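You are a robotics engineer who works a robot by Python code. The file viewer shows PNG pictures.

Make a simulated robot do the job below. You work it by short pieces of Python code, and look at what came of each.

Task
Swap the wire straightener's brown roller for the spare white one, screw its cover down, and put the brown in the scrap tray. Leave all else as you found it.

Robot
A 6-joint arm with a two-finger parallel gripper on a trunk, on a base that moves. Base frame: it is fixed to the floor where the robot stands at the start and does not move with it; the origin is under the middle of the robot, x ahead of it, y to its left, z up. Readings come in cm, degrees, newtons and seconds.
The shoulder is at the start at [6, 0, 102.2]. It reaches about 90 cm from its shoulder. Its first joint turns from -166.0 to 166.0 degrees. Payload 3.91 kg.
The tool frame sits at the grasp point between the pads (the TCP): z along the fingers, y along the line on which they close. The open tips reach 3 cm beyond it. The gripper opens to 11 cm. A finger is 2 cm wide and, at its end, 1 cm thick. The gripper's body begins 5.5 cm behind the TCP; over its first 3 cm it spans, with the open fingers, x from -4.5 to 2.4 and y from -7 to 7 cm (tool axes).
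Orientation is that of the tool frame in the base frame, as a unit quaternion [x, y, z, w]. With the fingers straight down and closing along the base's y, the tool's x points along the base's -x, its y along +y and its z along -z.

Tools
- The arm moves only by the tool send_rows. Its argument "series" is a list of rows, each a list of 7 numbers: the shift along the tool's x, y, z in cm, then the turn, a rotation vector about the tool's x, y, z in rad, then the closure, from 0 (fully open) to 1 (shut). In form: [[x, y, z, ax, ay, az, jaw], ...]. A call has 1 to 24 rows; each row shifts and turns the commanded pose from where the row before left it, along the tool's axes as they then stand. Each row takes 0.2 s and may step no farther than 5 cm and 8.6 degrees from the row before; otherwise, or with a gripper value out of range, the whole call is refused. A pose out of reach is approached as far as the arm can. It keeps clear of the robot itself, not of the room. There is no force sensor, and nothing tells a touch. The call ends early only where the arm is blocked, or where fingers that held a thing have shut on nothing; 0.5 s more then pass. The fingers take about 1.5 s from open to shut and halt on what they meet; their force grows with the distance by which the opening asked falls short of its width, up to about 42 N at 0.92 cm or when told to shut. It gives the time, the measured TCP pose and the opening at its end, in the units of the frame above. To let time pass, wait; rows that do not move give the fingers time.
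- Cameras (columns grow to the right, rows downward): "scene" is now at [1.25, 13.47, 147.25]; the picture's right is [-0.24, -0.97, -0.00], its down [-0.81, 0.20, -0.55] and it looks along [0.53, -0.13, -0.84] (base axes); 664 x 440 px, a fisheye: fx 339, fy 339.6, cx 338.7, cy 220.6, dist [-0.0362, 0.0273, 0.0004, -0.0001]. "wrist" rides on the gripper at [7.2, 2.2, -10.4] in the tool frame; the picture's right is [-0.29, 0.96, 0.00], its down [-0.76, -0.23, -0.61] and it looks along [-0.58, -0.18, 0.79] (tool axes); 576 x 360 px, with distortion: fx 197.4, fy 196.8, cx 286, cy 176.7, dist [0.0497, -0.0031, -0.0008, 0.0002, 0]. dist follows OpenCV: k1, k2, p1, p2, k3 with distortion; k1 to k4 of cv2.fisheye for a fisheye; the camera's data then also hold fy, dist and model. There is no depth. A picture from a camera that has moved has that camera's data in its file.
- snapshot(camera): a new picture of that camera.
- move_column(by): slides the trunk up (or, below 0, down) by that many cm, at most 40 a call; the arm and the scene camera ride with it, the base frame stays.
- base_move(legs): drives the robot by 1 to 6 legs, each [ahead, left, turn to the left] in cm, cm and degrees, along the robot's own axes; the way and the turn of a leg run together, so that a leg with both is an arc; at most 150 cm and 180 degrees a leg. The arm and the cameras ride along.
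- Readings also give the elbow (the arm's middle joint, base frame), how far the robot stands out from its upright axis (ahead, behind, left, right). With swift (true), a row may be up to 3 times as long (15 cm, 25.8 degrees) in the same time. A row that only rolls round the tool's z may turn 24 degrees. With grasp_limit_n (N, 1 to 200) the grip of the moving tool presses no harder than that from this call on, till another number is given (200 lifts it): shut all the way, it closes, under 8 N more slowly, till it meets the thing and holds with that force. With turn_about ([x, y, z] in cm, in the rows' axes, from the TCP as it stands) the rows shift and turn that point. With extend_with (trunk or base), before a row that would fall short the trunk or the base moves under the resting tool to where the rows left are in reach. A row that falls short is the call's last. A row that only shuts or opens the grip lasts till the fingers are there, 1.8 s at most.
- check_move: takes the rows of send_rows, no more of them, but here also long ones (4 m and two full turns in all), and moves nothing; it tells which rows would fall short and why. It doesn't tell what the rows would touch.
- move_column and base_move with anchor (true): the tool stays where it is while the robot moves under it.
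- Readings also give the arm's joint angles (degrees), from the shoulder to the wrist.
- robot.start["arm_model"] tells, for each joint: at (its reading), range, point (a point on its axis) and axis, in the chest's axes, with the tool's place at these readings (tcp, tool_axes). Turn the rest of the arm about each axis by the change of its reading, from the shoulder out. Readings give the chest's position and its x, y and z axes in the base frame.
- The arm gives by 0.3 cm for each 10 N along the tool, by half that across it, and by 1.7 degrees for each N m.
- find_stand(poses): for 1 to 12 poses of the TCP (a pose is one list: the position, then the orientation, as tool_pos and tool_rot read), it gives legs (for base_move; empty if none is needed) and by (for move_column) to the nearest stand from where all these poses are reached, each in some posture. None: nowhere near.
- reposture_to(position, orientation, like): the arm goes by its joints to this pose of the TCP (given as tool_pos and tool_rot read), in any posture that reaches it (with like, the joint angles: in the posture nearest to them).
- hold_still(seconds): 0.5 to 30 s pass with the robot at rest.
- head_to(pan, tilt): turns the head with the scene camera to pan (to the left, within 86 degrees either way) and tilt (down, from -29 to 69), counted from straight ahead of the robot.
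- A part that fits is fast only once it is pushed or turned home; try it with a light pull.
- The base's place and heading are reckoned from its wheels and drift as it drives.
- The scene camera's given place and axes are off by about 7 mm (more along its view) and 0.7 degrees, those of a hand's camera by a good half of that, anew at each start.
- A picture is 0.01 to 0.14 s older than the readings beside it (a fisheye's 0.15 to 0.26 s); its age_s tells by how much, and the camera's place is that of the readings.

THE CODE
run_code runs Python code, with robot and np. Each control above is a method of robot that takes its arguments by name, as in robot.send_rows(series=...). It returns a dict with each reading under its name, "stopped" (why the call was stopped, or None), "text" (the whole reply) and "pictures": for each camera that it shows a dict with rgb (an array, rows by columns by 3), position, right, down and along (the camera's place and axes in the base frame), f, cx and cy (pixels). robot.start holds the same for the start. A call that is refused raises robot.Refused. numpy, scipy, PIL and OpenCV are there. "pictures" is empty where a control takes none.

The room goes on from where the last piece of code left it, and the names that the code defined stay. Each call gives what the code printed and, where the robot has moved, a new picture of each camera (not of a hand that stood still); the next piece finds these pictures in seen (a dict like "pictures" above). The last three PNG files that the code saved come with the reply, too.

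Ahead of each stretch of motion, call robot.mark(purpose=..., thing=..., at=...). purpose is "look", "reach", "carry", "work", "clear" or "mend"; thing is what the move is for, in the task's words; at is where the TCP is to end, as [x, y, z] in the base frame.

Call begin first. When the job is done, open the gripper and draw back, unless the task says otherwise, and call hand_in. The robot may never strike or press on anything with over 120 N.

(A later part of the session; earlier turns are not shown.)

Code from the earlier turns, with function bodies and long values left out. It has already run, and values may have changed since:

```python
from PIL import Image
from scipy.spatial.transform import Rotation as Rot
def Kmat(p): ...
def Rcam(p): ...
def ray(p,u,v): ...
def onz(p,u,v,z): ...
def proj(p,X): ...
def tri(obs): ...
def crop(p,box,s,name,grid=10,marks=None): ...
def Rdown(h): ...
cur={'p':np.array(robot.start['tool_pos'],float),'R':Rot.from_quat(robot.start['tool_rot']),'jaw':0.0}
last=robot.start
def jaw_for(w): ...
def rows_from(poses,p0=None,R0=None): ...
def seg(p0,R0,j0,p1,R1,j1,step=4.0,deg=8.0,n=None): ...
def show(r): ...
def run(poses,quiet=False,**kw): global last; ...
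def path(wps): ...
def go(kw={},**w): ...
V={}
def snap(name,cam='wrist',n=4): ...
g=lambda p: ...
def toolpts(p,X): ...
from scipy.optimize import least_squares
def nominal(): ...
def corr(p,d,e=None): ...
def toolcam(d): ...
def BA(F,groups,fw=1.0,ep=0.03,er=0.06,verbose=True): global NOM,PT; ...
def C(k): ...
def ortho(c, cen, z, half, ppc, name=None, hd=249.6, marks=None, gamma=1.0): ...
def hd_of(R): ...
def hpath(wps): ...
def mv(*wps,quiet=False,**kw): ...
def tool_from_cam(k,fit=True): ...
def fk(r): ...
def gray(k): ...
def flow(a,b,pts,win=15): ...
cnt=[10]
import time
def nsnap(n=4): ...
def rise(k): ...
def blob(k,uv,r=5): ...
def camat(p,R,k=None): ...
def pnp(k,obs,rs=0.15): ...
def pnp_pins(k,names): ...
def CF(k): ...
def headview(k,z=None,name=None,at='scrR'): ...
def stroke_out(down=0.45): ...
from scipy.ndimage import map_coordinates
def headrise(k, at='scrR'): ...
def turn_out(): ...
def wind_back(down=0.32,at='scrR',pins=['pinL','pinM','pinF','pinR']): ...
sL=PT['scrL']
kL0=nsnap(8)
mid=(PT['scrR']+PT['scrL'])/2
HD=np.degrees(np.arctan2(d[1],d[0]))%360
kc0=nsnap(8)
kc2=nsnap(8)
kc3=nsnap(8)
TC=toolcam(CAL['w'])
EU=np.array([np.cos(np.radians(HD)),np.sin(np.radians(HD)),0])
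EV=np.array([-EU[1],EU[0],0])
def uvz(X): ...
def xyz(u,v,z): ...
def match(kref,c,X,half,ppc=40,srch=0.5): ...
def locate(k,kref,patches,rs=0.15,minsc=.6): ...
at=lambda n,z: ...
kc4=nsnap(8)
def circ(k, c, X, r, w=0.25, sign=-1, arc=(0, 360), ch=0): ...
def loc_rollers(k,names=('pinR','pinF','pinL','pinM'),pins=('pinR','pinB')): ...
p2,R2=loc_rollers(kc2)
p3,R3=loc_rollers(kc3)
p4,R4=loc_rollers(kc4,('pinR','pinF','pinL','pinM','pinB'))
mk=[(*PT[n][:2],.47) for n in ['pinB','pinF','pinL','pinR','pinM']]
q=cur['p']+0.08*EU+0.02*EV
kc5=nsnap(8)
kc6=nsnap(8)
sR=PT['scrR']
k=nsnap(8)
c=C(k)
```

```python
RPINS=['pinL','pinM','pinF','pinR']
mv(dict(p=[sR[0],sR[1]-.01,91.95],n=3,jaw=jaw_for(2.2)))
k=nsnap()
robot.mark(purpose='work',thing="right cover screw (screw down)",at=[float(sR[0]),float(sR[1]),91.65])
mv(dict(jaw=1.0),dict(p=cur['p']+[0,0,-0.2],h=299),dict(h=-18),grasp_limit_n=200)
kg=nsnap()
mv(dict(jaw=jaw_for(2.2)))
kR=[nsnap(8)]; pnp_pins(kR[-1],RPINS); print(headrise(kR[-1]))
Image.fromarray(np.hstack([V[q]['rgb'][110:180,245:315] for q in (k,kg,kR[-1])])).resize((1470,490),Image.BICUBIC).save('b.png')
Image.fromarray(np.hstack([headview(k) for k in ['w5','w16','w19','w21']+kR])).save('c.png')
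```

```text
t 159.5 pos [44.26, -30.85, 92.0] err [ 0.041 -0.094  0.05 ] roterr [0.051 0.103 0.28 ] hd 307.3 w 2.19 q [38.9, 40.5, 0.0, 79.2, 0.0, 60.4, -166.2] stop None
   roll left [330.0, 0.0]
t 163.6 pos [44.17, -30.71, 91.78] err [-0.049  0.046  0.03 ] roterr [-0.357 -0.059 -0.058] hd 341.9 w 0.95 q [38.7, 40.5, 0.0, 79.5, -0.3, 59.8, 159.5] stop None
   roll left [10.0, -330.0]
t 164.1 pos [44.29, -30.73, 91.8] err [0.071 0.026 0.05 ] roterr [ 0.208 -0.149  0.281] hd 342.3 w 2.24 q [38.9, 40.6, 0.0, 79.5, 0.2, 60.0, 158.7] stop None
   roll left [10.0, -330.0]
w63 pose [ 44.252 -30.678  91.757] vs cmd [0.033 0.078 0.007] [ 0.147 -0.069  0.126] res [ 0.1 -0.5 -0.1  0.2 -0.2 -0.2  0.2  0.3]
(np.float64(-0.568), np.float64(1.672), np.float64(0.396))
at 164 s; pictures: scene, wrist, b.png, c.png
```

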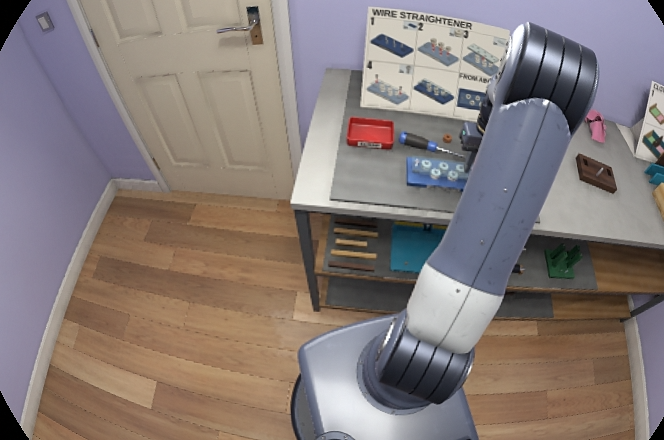

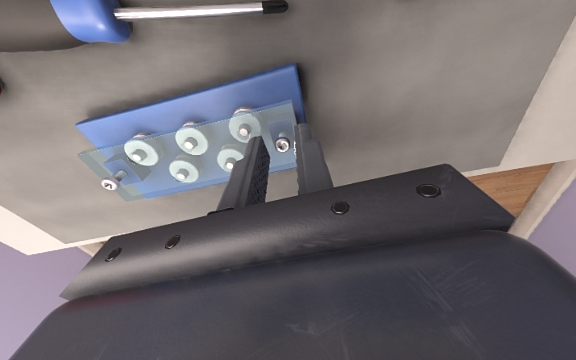

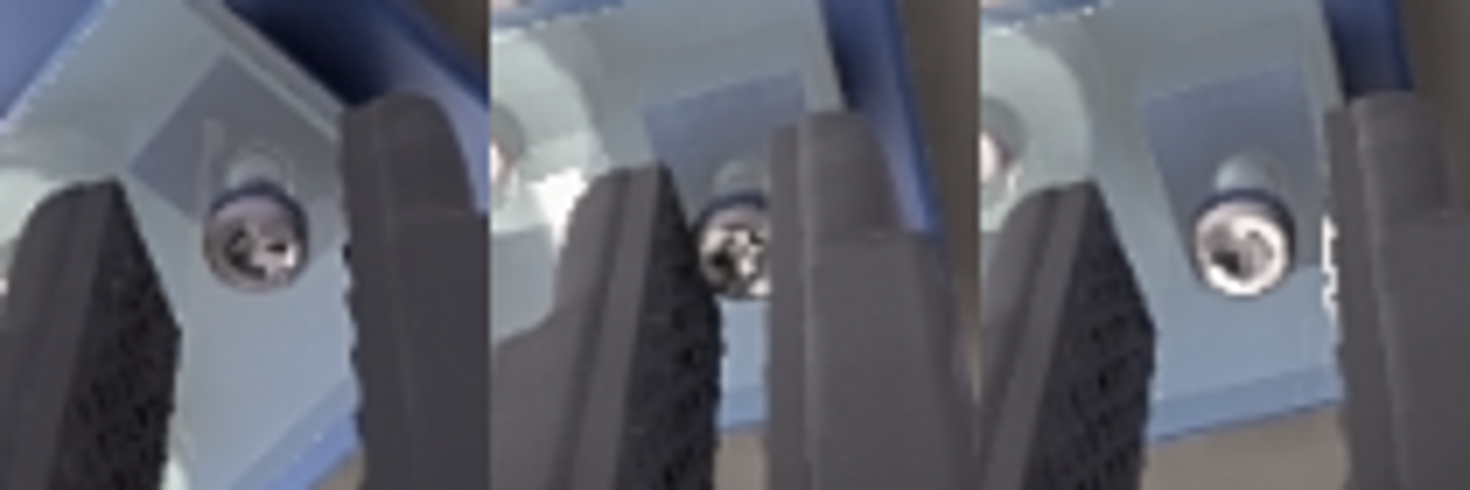

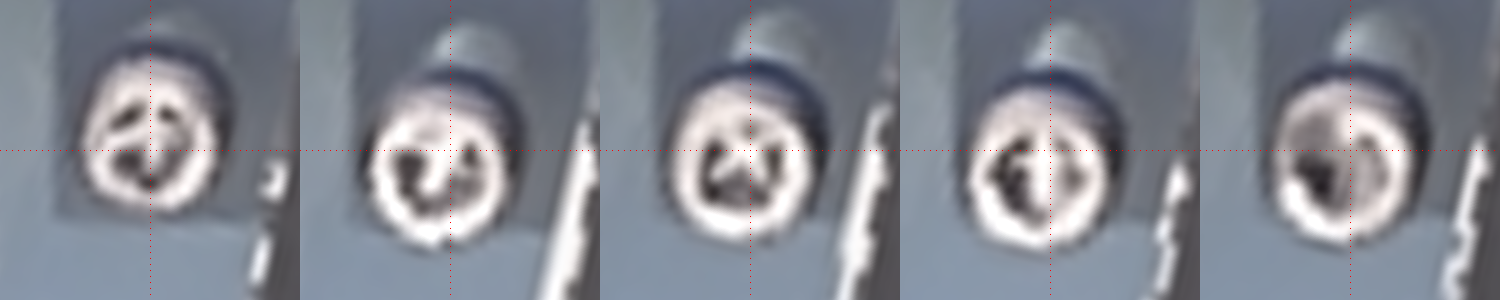

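```python
def stroke_in(hhi,hlo,pins,at_,up=0.12,down=0.14,deg=23.5):
    mv(dict(p=cur['p']+[0,0,up],h=cur['h']+8),dict(h=hhi),quiet=True)
    mv(dict(jaw=1.0),dict(p=cur['p']+[0,0,-down],h=hhi-8),dict(h=hlo,deg=deg))
    assert not last['stopped']
    mv(dict(jaw=jaw_for(2.2)),quiet=True)
    k=nsnap(8); pnp_pins(k,pins); print(headrise(k,at_)); return k
for i in range(3): kR.append(stroke_in(307,-18,RPINS,'scrR'))
Image.fromarray(np.hstack([headview(k) for k in ['w5']+kR])).save('c.png')
```

```text
t 171.5 pos [44.14, -30.72, 91.85] err [-0.079  0.036  0.12 ] roterr [0.036 0.226 0.055] hd 342.1 w 0.94 q [38.8, 40.6, 0.0, 79.4, -0.2, 60.1, 159.1] stop None
   roll left [10.0, -330.0]
w64 pose [ 44.262 -30.673  91.733] vs cmd [0.043 0.083 0.003] [-0.051  0.232 -0.187] res [-0.  -0.4 -0.2  0.1 -0.1 -0.2  0.3  0.5]
(np.float64(-0.518), np.float64(1.707), np.float64(0.369))
t 179.6 pos [44.28, -30.77, 91.77] err [ 0.061 -0.014  0.06 ] roterr [-0.095  0.131  0.055] hd 342.1 w 0.96 q [38.8, 40.6, 0.0, 79.5, -0.2, 60.0, 159.2] stop None
   roll left [10.0, -330.0]
w65 pose [ 44.253 -30.675  91.706] vs cmd [ 0.034  0.081 -0.004] [0.012 0.337 0.316] res [ 0.1 -0.3 -0.1  0.2 -0.2 -0.2  0.2  0.2]
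(np.float64(-0.489), np.float64(1.708), np.float64(0.319))
t 187.8 pos [44.16, -30.75, 91.79] err [-0.059  0.006  0.1  ] roterr [ 0.095 -0.131  0.394] hd 342.4 w 0.94 q [38.8, 40.6, 0.0, 79.4, 0.0, 59.9, 158.8] stop None
   roll left [10.0, -330.0]
w66 pose [ 44.207 -30.85   91.711] vs cmd [-0.012 -0.094  0.021] [-0.128 -0.034  0.096] res [ 0.2 -0.1 -0.2  0.1 -0.2 -0.2  0.2  0.2]
(np.float64(-0.438), np.float64(1.671), np.float64(0.161))
at 188 s; pictures: scene, wrist, c.png
```

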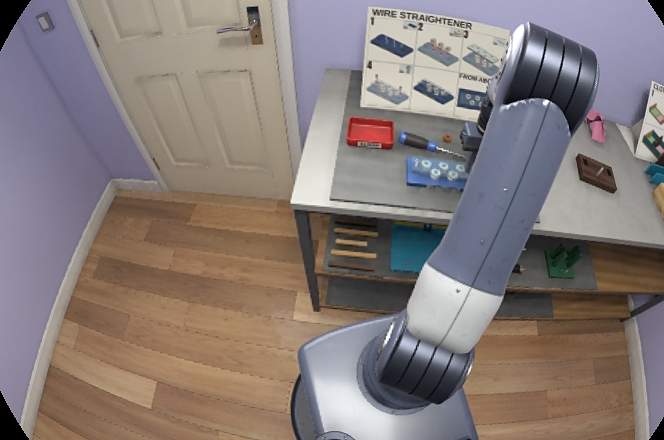

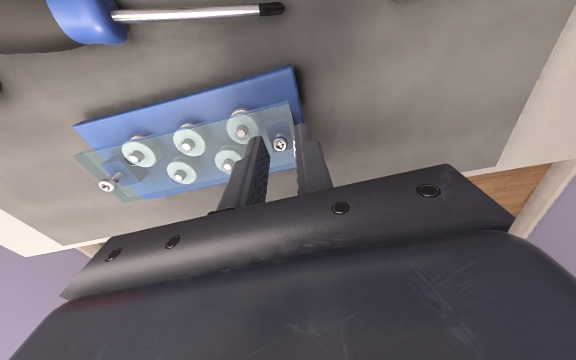

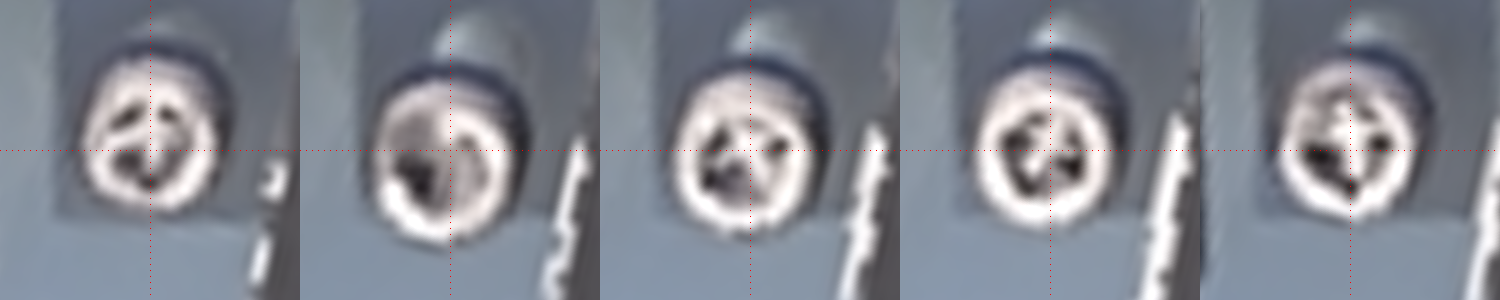

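```python
def yaw_err(r):
    a=np.degrees((Rot.from_quat(r['tool_rot'])*cur['R'].inv()).as_rotvec())[2]; b=np.degrees((fk(r)[1]*cur['R'].inv()).as_rotvec())[2]; return a,b
def careful(hto,spts,step=23):
    time.sleep(.4); snap('sref','scene',2); ks=[]
    while cur['h']>hto+.1:
        r=mv(dict(h=max(hto,cur['h']-step)),quiet=True); time.sleep(.3)
        snap('snow','scene',1); f=flow('sref','snow',spts,9); cnt[0]+=1; k='w%d'%cnt[0]; snap(k,n=2); ks.append(k)
        print('h %.0f'%cur['h'],'yaw lag %.2f %.2f'%yaw_err(r),'w',r['grip_width'],'base',f.ravel().round(1))
        if r['stopped'] or np.min(np.linalg.norm(f,axis=1))>1.2: print('STOP'); return ks,False
    return ks,True
mv(dict(p=cur['p']+[0,0,.08],h=cur['h']+8),dict(h=307),quiet=True)
mv(dict(jaw=1.0),dict(p=cur['p']+[0,0,-.1],h=299),dict(h=97))
ks,ok=careful(-18,[(407,183),(416,170)])
Image.fromarray(g(dict(rgb=np.hstack([V[q]['rgb'][132:156,269:293] for q in ks]))).astype(np.uint8)).resize((240*len(ks),240),Image.BICUBIC).save('b.png')
if ok:
    mv(dict(jaw=jaw_for(2.2)),quiet=True)
    k=nsnap(8); pnp_pins(k,RPINS); print(headrise(k)); kR.append(k)
    Image.fromarray(np.hstack([headview(k) for k in ['w5']+kR[-3:]])).save('c.png')
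```

```text
t 194.6 pos [44.22, -30.8, 91.82] err [ 0.001 -0.044  0.15 ] roterr [-0.343  0.304  0.542] hd 97.5 w 0.97 q [38.7, 40.7, 0.0, 79.3, -0.4, 60.1, 44.0] stop None
   roll left [120.0, -210.0]
h 74 yaw lag 0.56 0.40 w 0.97 base [ 0.1  0.  -0.   0. ]
h 51 yaw lag 0.34 0.30 w 0.97 base [-0. -0. -0.  0.]
h 28 yaw lag 0.13 0.25 w 0.97 base [ 0.1  0.  -0.  -0. ]
h 5 yaw lag 0.39 0.35 w 0.97 base [ 0.  0. -0. -0.]
h -18 yaw lag -0.06 -0.05 w 0.97 base [-0.  0. -0.  0.]
w72 pose [ 44.257 -30.653  91.699] vs cmd [0.039 0.103 0.029] [-0.092  0.273 -0.126] res [ 0.1 -0.3 -0.3  0.1 -0.2 -0.2  0.3  0.4]
(np.float64(-0.378), np.float64(1.681), np.float64(0.069))
at 198 s; pictures: scene, wrist, b.png, c.png
```

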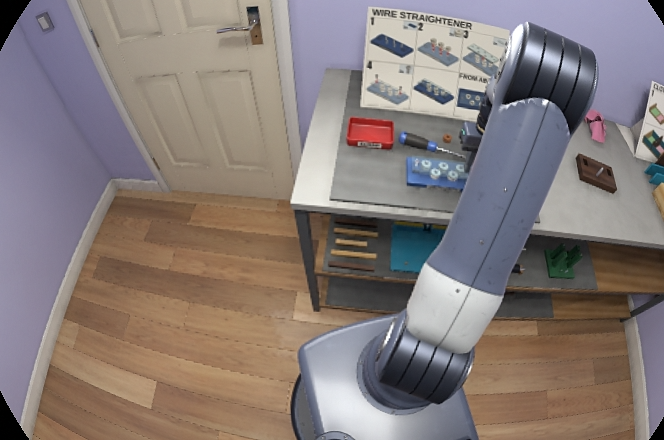

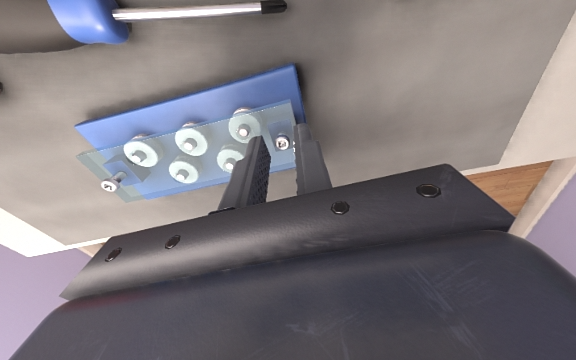

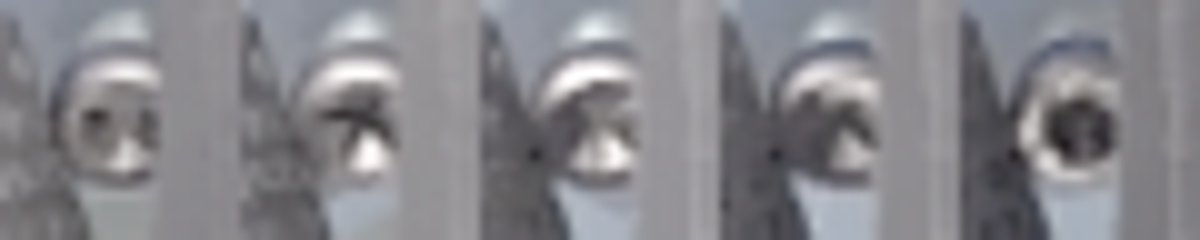

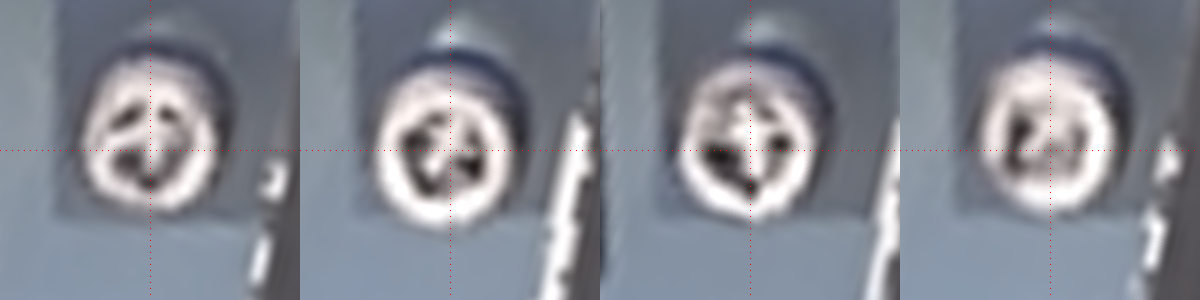

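```python
mv(dict(h=299),dict(p=[cur['p'][0],cur['p'][1]-.04,91.55],h=307),quiet=True)
k=nsnap()
mv(dict(jaw=1.0),dict(h=190))
ks,ok=careful(-18,[(407,183),(416,170)],step=23.2)
Image.fromarray(g(dict(rgb=np.hstack([V[q]['rgb'][132:156,269:293] for q in [k]+ks]))).astype(np.uint8)).resize((168*(1+len(ks)),168),Image.BICUBIC).save('b.png')
if ok:
    mv(dict(jaw=jaw_for(2.2)),quiet=True)
    k=nsnap(8); pnp_pins(k,RPINS); print(headrise(k)); kR.append(k)
    Image.fromarray(np.hstack([headview(k) for k in ['w5']+kR[-3:]])).save('c.png')
```

```text
t 203.6 pos [44.25, -30.88, 91.8] err [ 0.031 -0.084  0.25 ] roterr [-0.114 -0.01   0.555] hd 190.6 w 0.95 q [38.8, 40.6, 0.0, 79.4, 0.0, 59.9, -49.3] stop None
   roll left [220.0, -120.0]
h 167 yaw lag 0.46 0.65 w 0.95 base [ 0.  -0.   0.1 -0. ]
h 144 yaw lag 0.65 0.65 w 0.95 base [-0.  -0.1  0.1  0. ]
h 120 yaw lag 0.52 0.65 w 0.95 base [-0.  -0.1  0.2 -0. ]
h 97 yaw lag 0.67 0.70 w 0.96 base [-0.  -0.1  0.2  0. ]
h 74 yaw lag 0.73 0.70 w 0.96 base [-0.1 -0.1  0.3  0.1]
h 51 yaw lag 0.38 0.50 w 0.95 base [ 0.  -0.   0.1  0. ]
h 28 yaw lag 0.28 0.24 w 0.93 base [ 0.  -0.   0.1 -0.1]
h 4 yaw lag 0.41 0.35 w 0.97 base [ 0.  -0.  -0.1 -0.2]
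h -18 yaw lag 0.51 0.40 w 0.93 base [-0.1 -0.1  0.3 -0. ]
w83 pose [ 44.31  -30.58   91.747] vs cmd [0.091 0.216 0.197] [0.13  0.066 0.186] res [-0.  -0.5 -0.1  0.2 -0.1 -0.2  0.2  0.4]
(np.float64(-0.357), np.float64(1.673), np.float64(0.018))
at 210 s; pictures: scene, wrist, b.png, c.png
```

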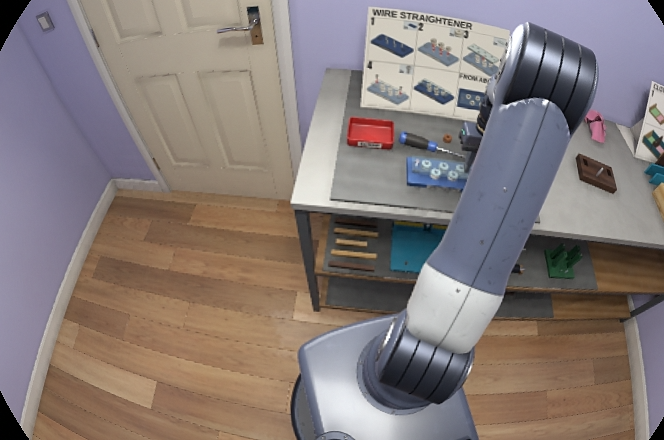

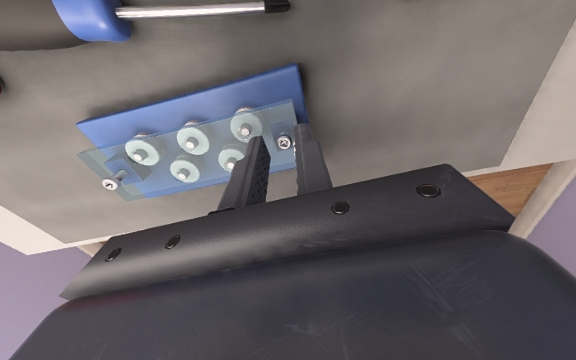

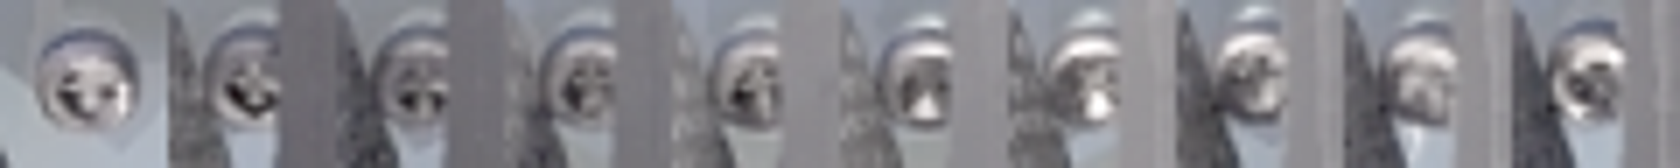

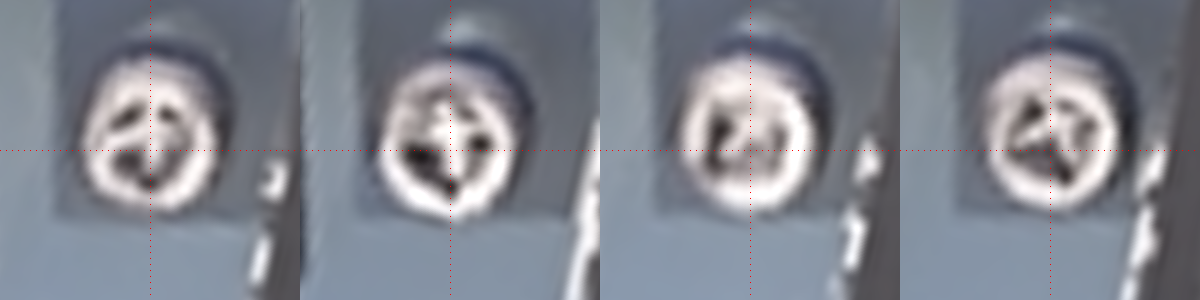

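```python
def hv2(k,uv,half=.7,ppc=220):
    c=camat(V[k]['cp']+[0,0,.2],Rot.from_quat(V[k]['cq']),k); X=onz(c,*uv,88.95); im=ortho(c,X,88.95,half,ppc).astype(float)
    n=im.shape[0]; cen=im[n//4:3*n//4,n//4:3*n//4]; return np.clip(255*((im-cen.min())/(cen.max()-cen.min())).clip(0,1)**.8,0,255).astype(np.uint8)
seq=['w73']+ks; print([(q,round(hd_of(Rot.from_quat(V[q]['cq']))%360)) for q in seq])
cen=[(281,145),(280.5,145),(280.5,145),(280.5,144.6),(280.5,144.5),(280.5,144.5),(280.5,144.3),(280,143.2),(280,143.6),(280.3,143.6)]
ims=[hv2(q,u) for q,u in zip(seq,cen)]
Image.fromarray(np.vstack([np.hstack(ims[:5]),np.hstack(ims[5:])])).save('a.png')
raw=[g(V[q])[133:155,270:292].astype(np.uint8) for q in seq]
Image.fromarray(np.vstack([np.hstack(raw[:5]),np.hstack(raw[5:])])).resize((110*14,44*14),Image.BICUBIC).save('b.png')
```

```text
[('w73', 307), ('w74', 167), ('w75', 144), ('w76', 120), ('w77', 97), ('w78', 74), ('w79', 51), ('w80', 28), ('w81', 4), ('w82', 342)]
at 210 s; pictures: a.png, b.png
```

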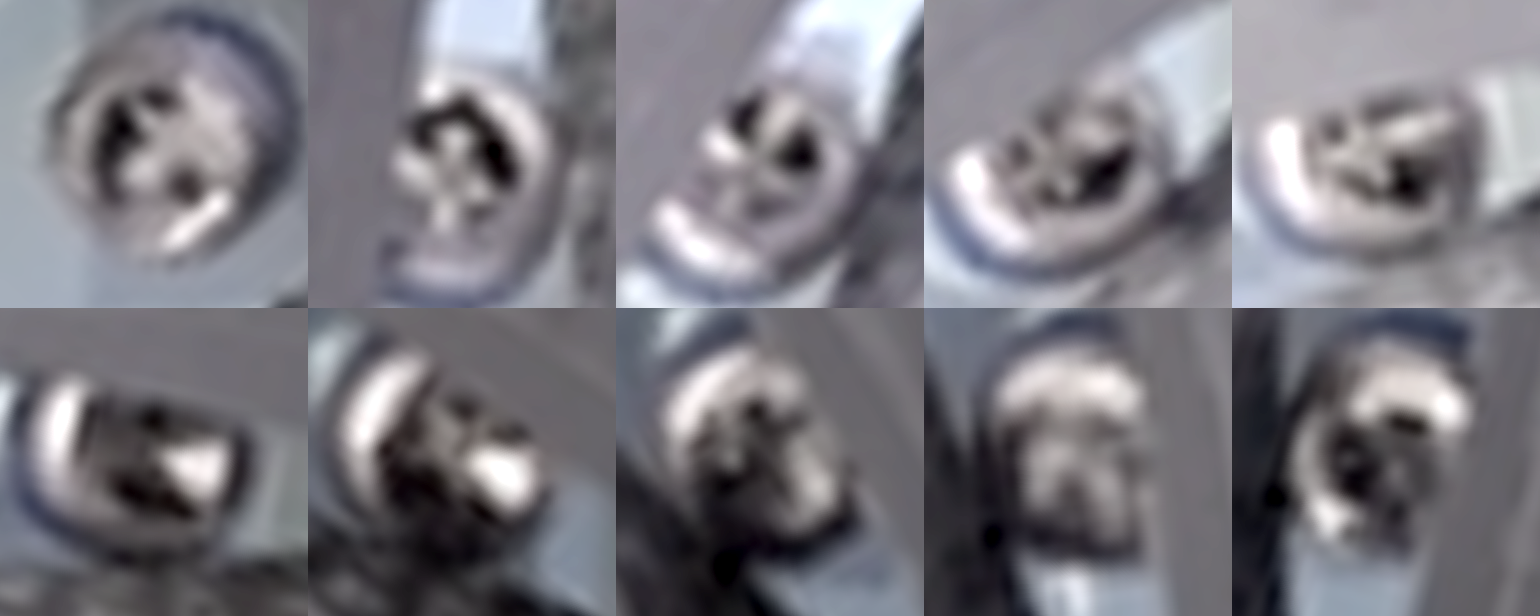

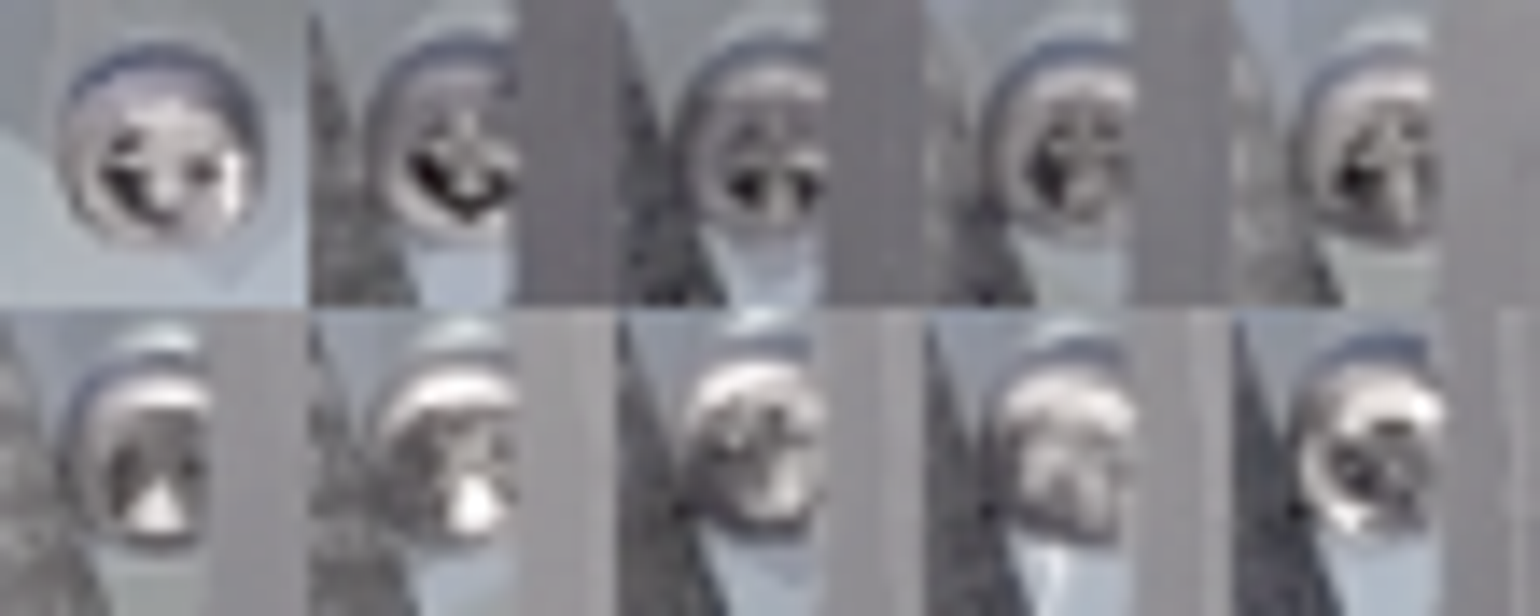

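```python
robot.mark(purpose='reach',thing="left cover screw",at=[float(sL[0]),float(sL[1]),91.95])
mv(dict(p=[cur['p'][0],cur['p'][1],92.8],n=2),quiet=True)
mv(dict(p=xyz(.6,0,93.0),h=HD,deg=23),swift=True)
kt=nsnap(8); pnp_pins(kt,['pinR','pinB','pinM'])
def topv(k,at_='scrR',z=88.9): return ortho(CF(k),PT[at_],z,.7,350)
Image.fromarray(np.hstack([topv('w2'),topv(kc6,z=89.25),topv(kt)])).save('a.png')
mv(dict(p=[sL[0],sL[1],93.2],h=322))
k=nsnap(8); pnp_pins(k,['pinL','pinM','pinB'])
crop(V[k],(235,90,335,180),8,'b.png',marks=proj(TC,[[0,0,3.9]]))
```

```text
t 213.5 pos [46.51, -24.63, 92.97] err [ 0.061  0.117 -0.03 ] roterr [-0.037  0.254  0.194] hd 249.8 w 2.26 q [31.3, 37.4, 0.0, 82.5, -0.1, 60.2, -101.0] stop None
   roll left [270.0, -70.0]
w84 pose [ 46.454 -24.658  92.932] vs cmd [ 0.004  0.089 -0.068] [-0.031  0.196  0.107] res [ 0.3 -0.3  0.1  0.4 -0.6 -0.1]
t 215.7 pos [49.19, -17.58, 93.25] err [0.092 0.044 0.05 ] roterr [-0.217  0.075  0.188] hd 322.2 w 2.26 q [22.1, 36.1, 0.0, 84.2, -0.3, 59.7, -164.2] stop None
   roll left [330.0, 0.0]
w85 pose [ 49.092 -17.676  93.099] vs cmd [-0.006 -0.052 -0.101] [-0.29   0.163  0.088] res [-0.1 -0.4  0.1 -0.2 -0.   0.8]
at 216 s; pictures: scene, wrist, a.png, b.png
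```

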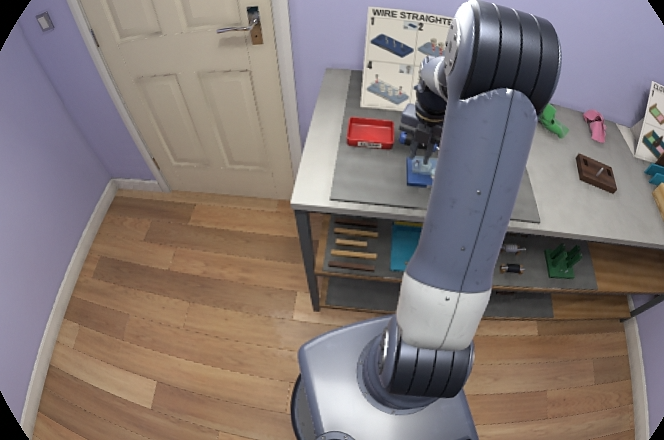

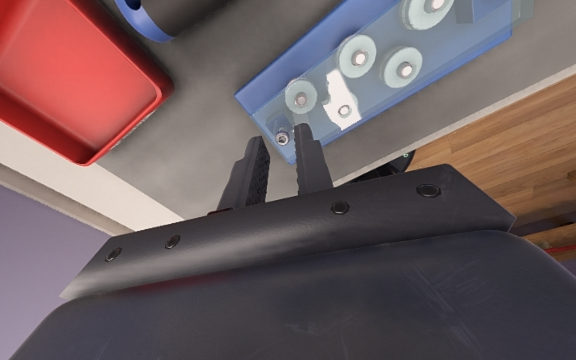

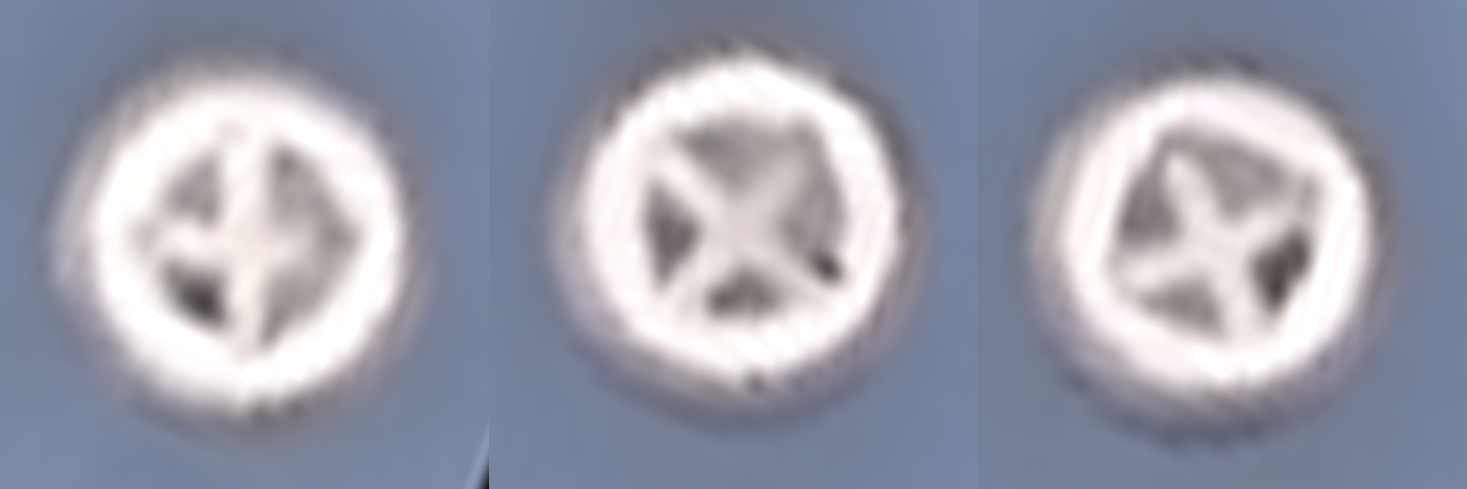

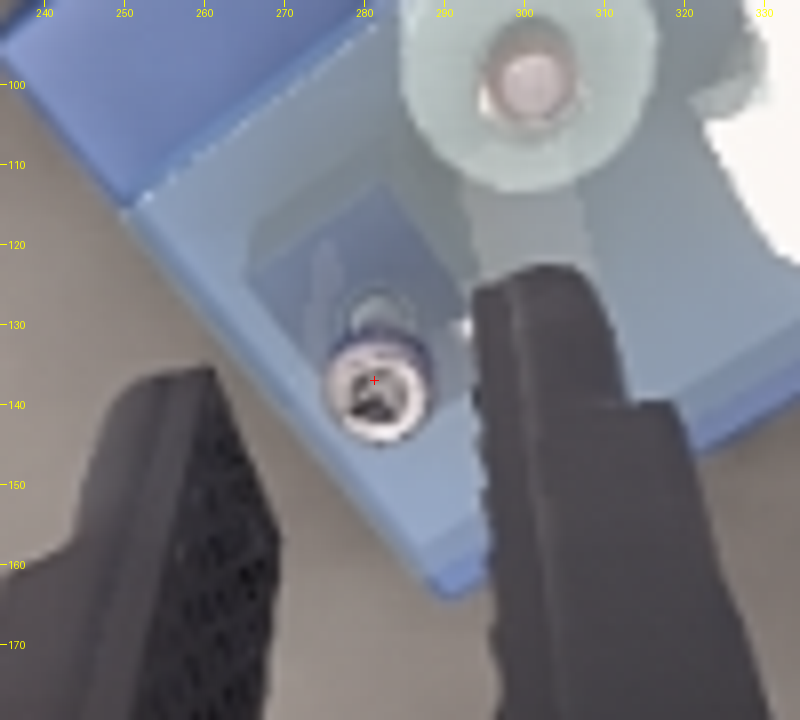

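```python
mv(dict(p=[sL[0]-.03,sL[1]+.02,91.95],n=3))
robot.mark(purpose='work',thing="left cover screw (screw down)",at=[float(sL[0]),float(sL[1]),91.65])
mv(dict(jaw=1.0),dict(p=cur['p']+[0,0,-0.2],h=314),dict(h=-8))
mv(dict(jaw=jaw_for(2.2)),quiet=True)
LP2=['pinM','pinR','pinF','pinB']
kL2=[nsnap(8)]; pnp_pins(kL2[-1],LP2); print(headrise(kL2[-1],'scrL'))
for i in range(4): kL2.append(stroke_in(322,-8,LP2,'scrL'))
Image.fromarray(np.hstack([headview(k,at='scrL') for k in [kL0]+kL2])).save('c.png')
crop(snap('sc5','scene'),(395,140,470,200),10,'a.png')
```

```text
t 216.5 pos [49.0, -17.63, 91.98] err [-0.068 -0.026  0.03 ] roterr [-0.288  0.22   0.079] hd 322.1 w 2.26 q [22.0, 37.1, 0.0, 85.0, -0.3, 57.9, -164.0] stop None
   roll left [330.0, 0.0]
t 220.6 pos [49.0, -17.65, 91.89] err [-0.068 -0.046  0.14 ] roterr [-0.106  0.122  0.433] hd 352.4 w 0.95 q [22.2, 37.3, 0.0, 85.0, -0.3, 57.6, 165.6] stop None
   roll left [0.0, -330.0]
w86 pose [ 49.118 -17.549  91.825] vs cmd [0.049 0.055 0.075] [-0.042  0.094  0.25 ] res [ 0.4  0.1  0.   0.1 -0.3 -0.1 -0.2 -0.2]
(np.float64(-0.675), np.float64(1.626), np.float64(0.505))
t 229.1 pos [49.04, -17.58, 91.76] err [-0.028  0.024  0.03 ] roterr [0.024 0.343 0.319] hd 352.3 w 0.97 q [22.2, 37.5, 0.0, 85.0, -0.1, 57.8, 165.6] stop None
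   roll left [0.0, -330.0]
w87 pose [ 49.139 -17.563  91.754] vs cmd [0.071 0.041 0.024] [-0.107  0.356 -0.142] res [ 0.3  0.1  0.   0.2 -0.2 -0.  -0.2 -0.2]
(np.float64(-0.597), np.float64(1.648), np.float64(0.405))
t 237.1 pos [48.99, -17.57, 91.87] err [-0.078  0.034  0.16 ] roterr [ 0.     0.    -0.261] hd 351.7 w 0.94 q [22.4, 37.4, 0.0, 85.0, 0.2, 57.6, 165.7] stop None
   roll left [0.0, -330.0]
w88 pose [ 49.135 -17.549  91.803] vs cmd [0.067 0.055 0.093] [ 0.18  -0.056  0.318] res [ 0.3  0.1  0.   0.1 -0.2 -0.  -0.2 -0.2]
(np.float64(-0.553), np.float64(1.642), np.float64(0.315))
t 244.9 pos [48.95, -17.67, 91.9] err [-0.118 -0.066  0.21 ] roterr [-0.09   0.351  0.319] hd 352.3 w 0.95 q [22.2, 37.4, 0.0, 85.1, -0.3, 57.8, 165.7] stop None
   roll left [0.0, -330.0]
w89 pose [ 49.118 -17.542  91.77 ] vs cmd [0.05  0.062 0.08 ] [-0.279 -0.059  0.233] res [ 0.4 -0.   0.   0.2 -0.2 -0.1 -0.1 -0.1]
(np.float64(-0.495), np.float64(1.63), np.float64(0.189))
t 253.1 pos [49.18, -17.6, 91.79] err [0.112 0.004 0.12 ] roterr [-0.229  0.016 -0.147] hd 351.9 w 0.95 q [22.2, 37.3, 0.0, 85.2, -0.2, 57.4, 166.2] stop None
   roll left [0.0, -330.0]
w90 pose [ 49.135 -17.539  91.801] vs cmd [0.067 0.065 0.131] [-0.186  0.092  0.155] res [ 0.3  0.1  0.   0.1 -0.2 -0.  -0.2 -0.2]
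(np.float64(-0.428), np.float64(1.63), np.float64(0.068))
at 254 s; pictures: scene, wrist, c.png, a.png
```

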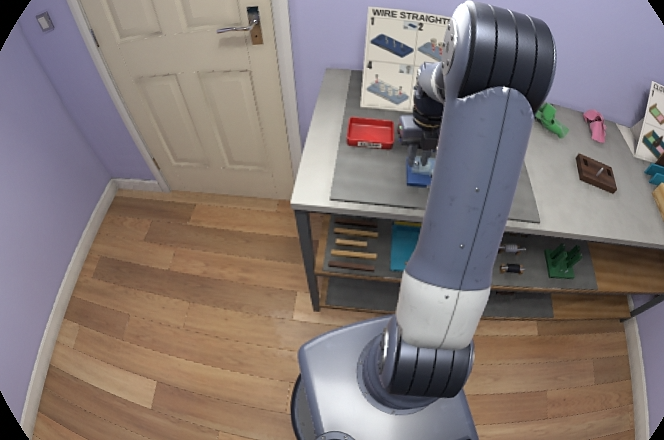

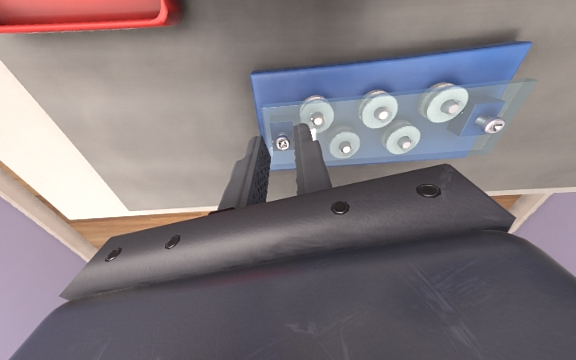

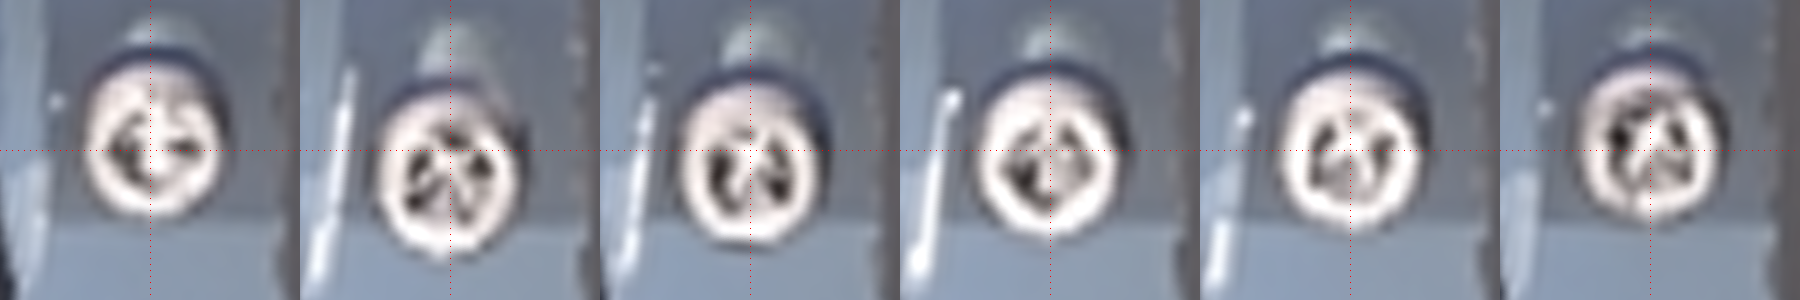

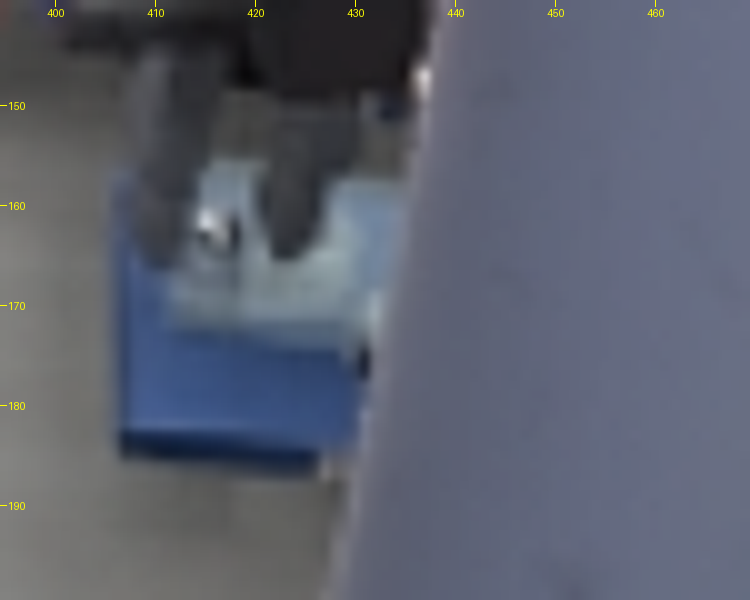

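```python
mv(dict(h=314),dict(p=[cur['p'][0]-.02,cur['p'][1]-.05,91.6],h=322),quiet=True)
k0=nsnap()
mv(dict(jaw=1.0),dict(h=153))
ks,ok=careful(-8,[(425,185),(407,183)][:1],step=23)
raw=[g(V[q])[133:155,270:292].astype(np.uint8) for q in [k0]+ks]
Image.fromarray(np.hstack(raw)).resize((22*9*len(raw),22*9),Image.BICUBIC).save('b.png')
if ok:
    mv(dict(jaw=jaw_for(2.2)),quiet=True)
    k=nsnap(8); pnp_pins(k,LP2); print(headrise(k,'scrL')); kL2.append(k)
    Image.fromarray(np.hstack([headview(k,at='scrL') for k in [kL0]+kL2[-4:]])).save('c.png')
```

```text
t 259.5 pos [49.02, -17.71, 91.84] err [-0.028 -0.056  0.24 ] roterr [0.138 0.085 0.762] hd 153.8 w 0.94 q [22.3, 37.4, 0.0, 85.1, 0.0, 57.6, 4.0] stop None
   roll left [160.0, -170.0]
h 130 yaw lag 0.56 0.65 w 0.95 base [-0.1 -0.1]
h 107 yaw lag 0.57 0.50 w 0.93 base [-0.1 -0.1]
h 84 yaw lag 0.41 0.35 w 0.95 base [ 0. -0.]
h 61 yaw lag 0.18 0.25 w 0.93 base [ 0.1 -0.1]
h 38 yaw lag 0.07 -0.16 w 0.94 base [-0.1  0.1]
h 15 yaw lag 0.63 0.54 w 0.94 base [-0.2 -0. ]
h -8 yaw lag 0.32 0.40 w 0.94 base [-0.1 -0. ]
w99 pose [ 49.074 -17.806  91.762] vs cmd [ 0.026 -0.152  0.162] [-0.066  0.019 -0.138] res [ 0.3  0.  -0.1  0.2 -0.3 -0.   0.1 -0.3]
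(np.float64(-0.408), np.float64(1.636), np.float64(0.043))
at 264 s; pictures: scene, wrist, b.png, c.png
```

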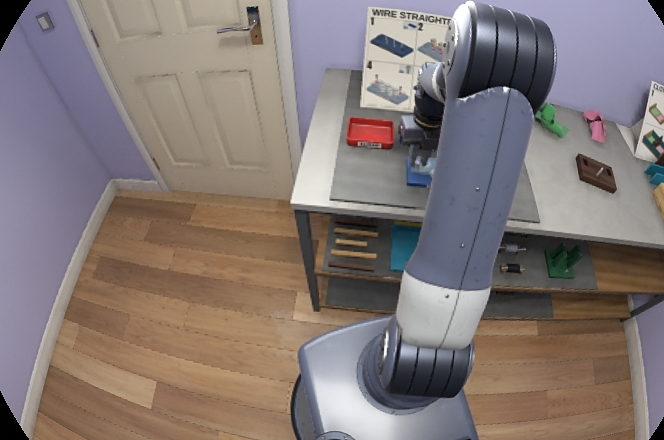

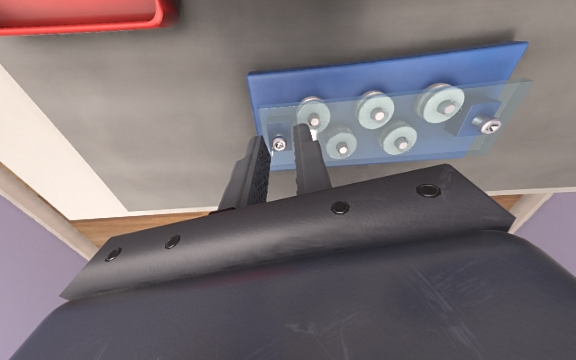

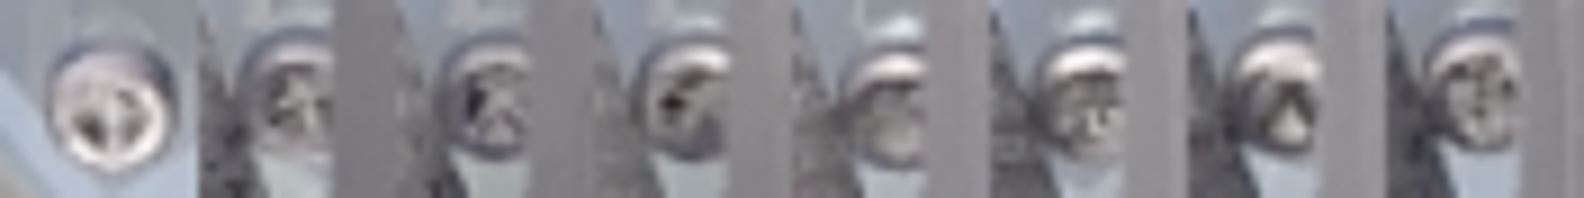

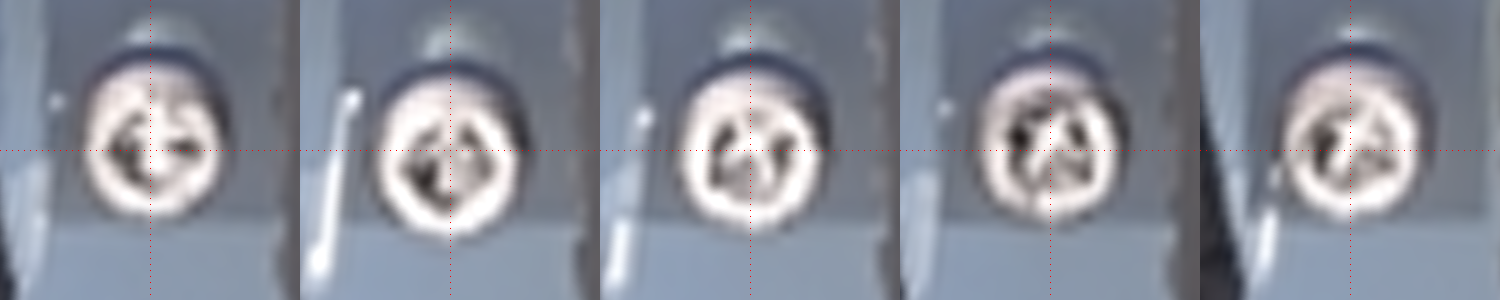

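```python
robot.mark(purpose='work',thing="left cover screw (check that it is tight)",at=list(map(float,cur['p'])))
mv(dict(jaw=1.0),dict(h=32,n=3),grasp_limit_n=21)
kg=nsnap()
mv(dict(jaw=jaw_for(2.2)),quiet=True)
k=nsnap(8); pnp_pins(k,['pinM','pinR']); kT=[k]
Image.fromarray(np.hstack([headview(q,at='scrL') for q in [kL0,kL2[-1],k]])).resize((1500,500),Image.BICUBIC).save('c.png')
crop(V[k],(255,120,310,170),14,'b.png')
```

```text
t 266.3 pos [49.09, -17.61, 91.7] err [0.042 0.044 0.1  ] roterr [-0.189 -0.173 -0.204] hd 31.8 w 0.99 q [22.2, 37.3, 0.0, 85.2, -0.1, 57.3, 126.1] stop None
   roll left [40.0, -290.0]
w101 pose [ 49.126 -17.882  91.363] vs cmd [ 0.078 -0.228 -0.237] [-0.14  -0.181  0.356] res [ -0.1   1.5   0.1 -13.1]
at 267 s; pictures: scene, wrist, c.png, b.png
```

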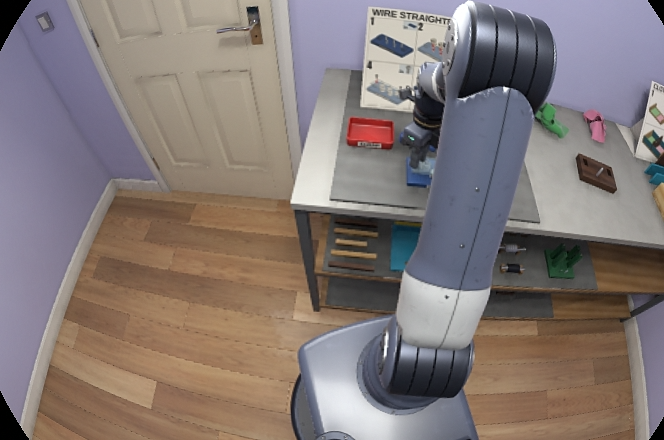

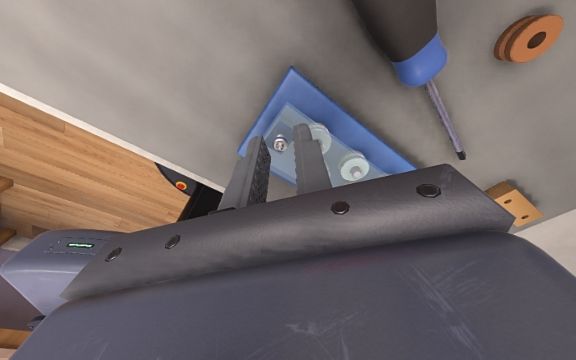

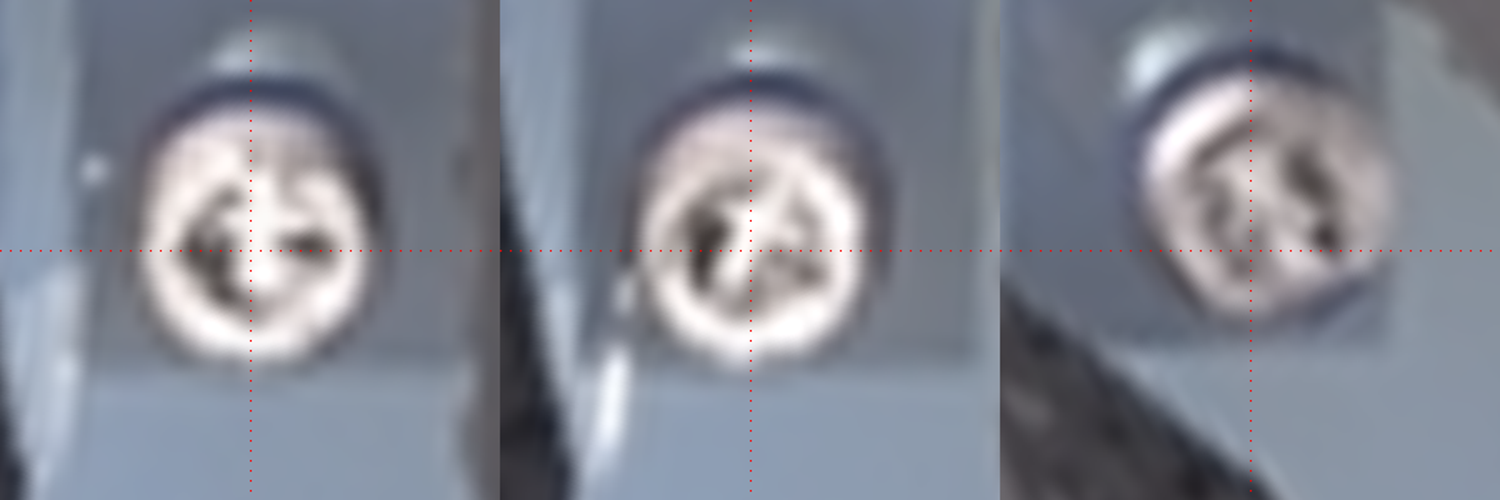

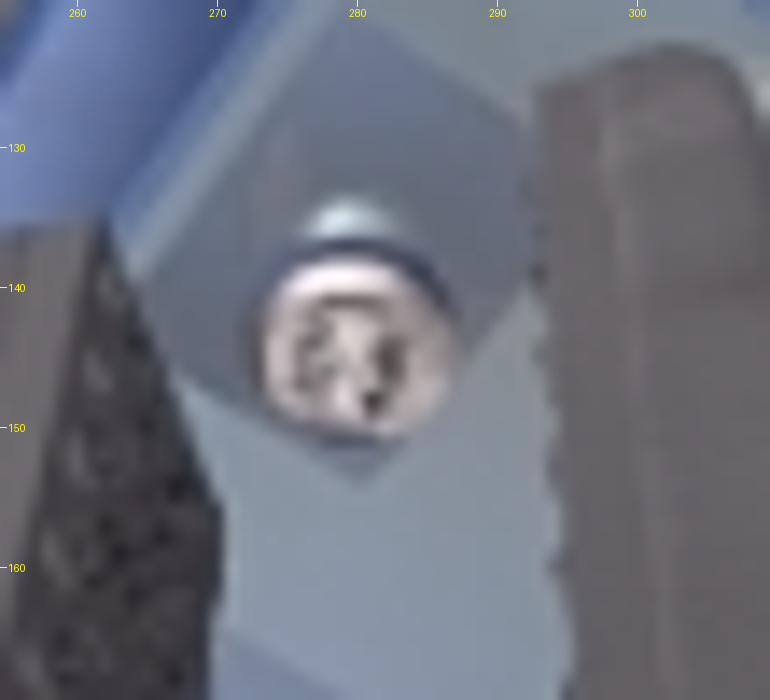

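```python
mv(dict(h=-8))
k=nsnap(8); pnp_pins(k,LP2); kT.append(k)
Image.fromarray(np.hstack([headview(q,at='scrL') for q in [kL0,kL2[-1],k]])).resize((1500,500),Image.BICUBIC).save('c.png')
```

```text
t 268.1 pos [48.99, -17.57, 91.85] err [-0.058  0.084  0.25 ] roterr [ 0.008  0.114 -0.147] hd 351.9 w 2.17 q [22.2, 37.3, 0.0, 85.2, -0.1, 57.5, 166.1] stop None
   roll left [0.0, -330.0]
w102 pose [ 49.09  -17.587  91.811] vs cmd [0.041 0.067 0.211] [-0.024  0.097 -0.24 ] res [ 0.3  0.2  0.   0.1 -0.3 -0.  -0.1 -0.3]
at 268 s; pictures: scene, wrist, c.png
```

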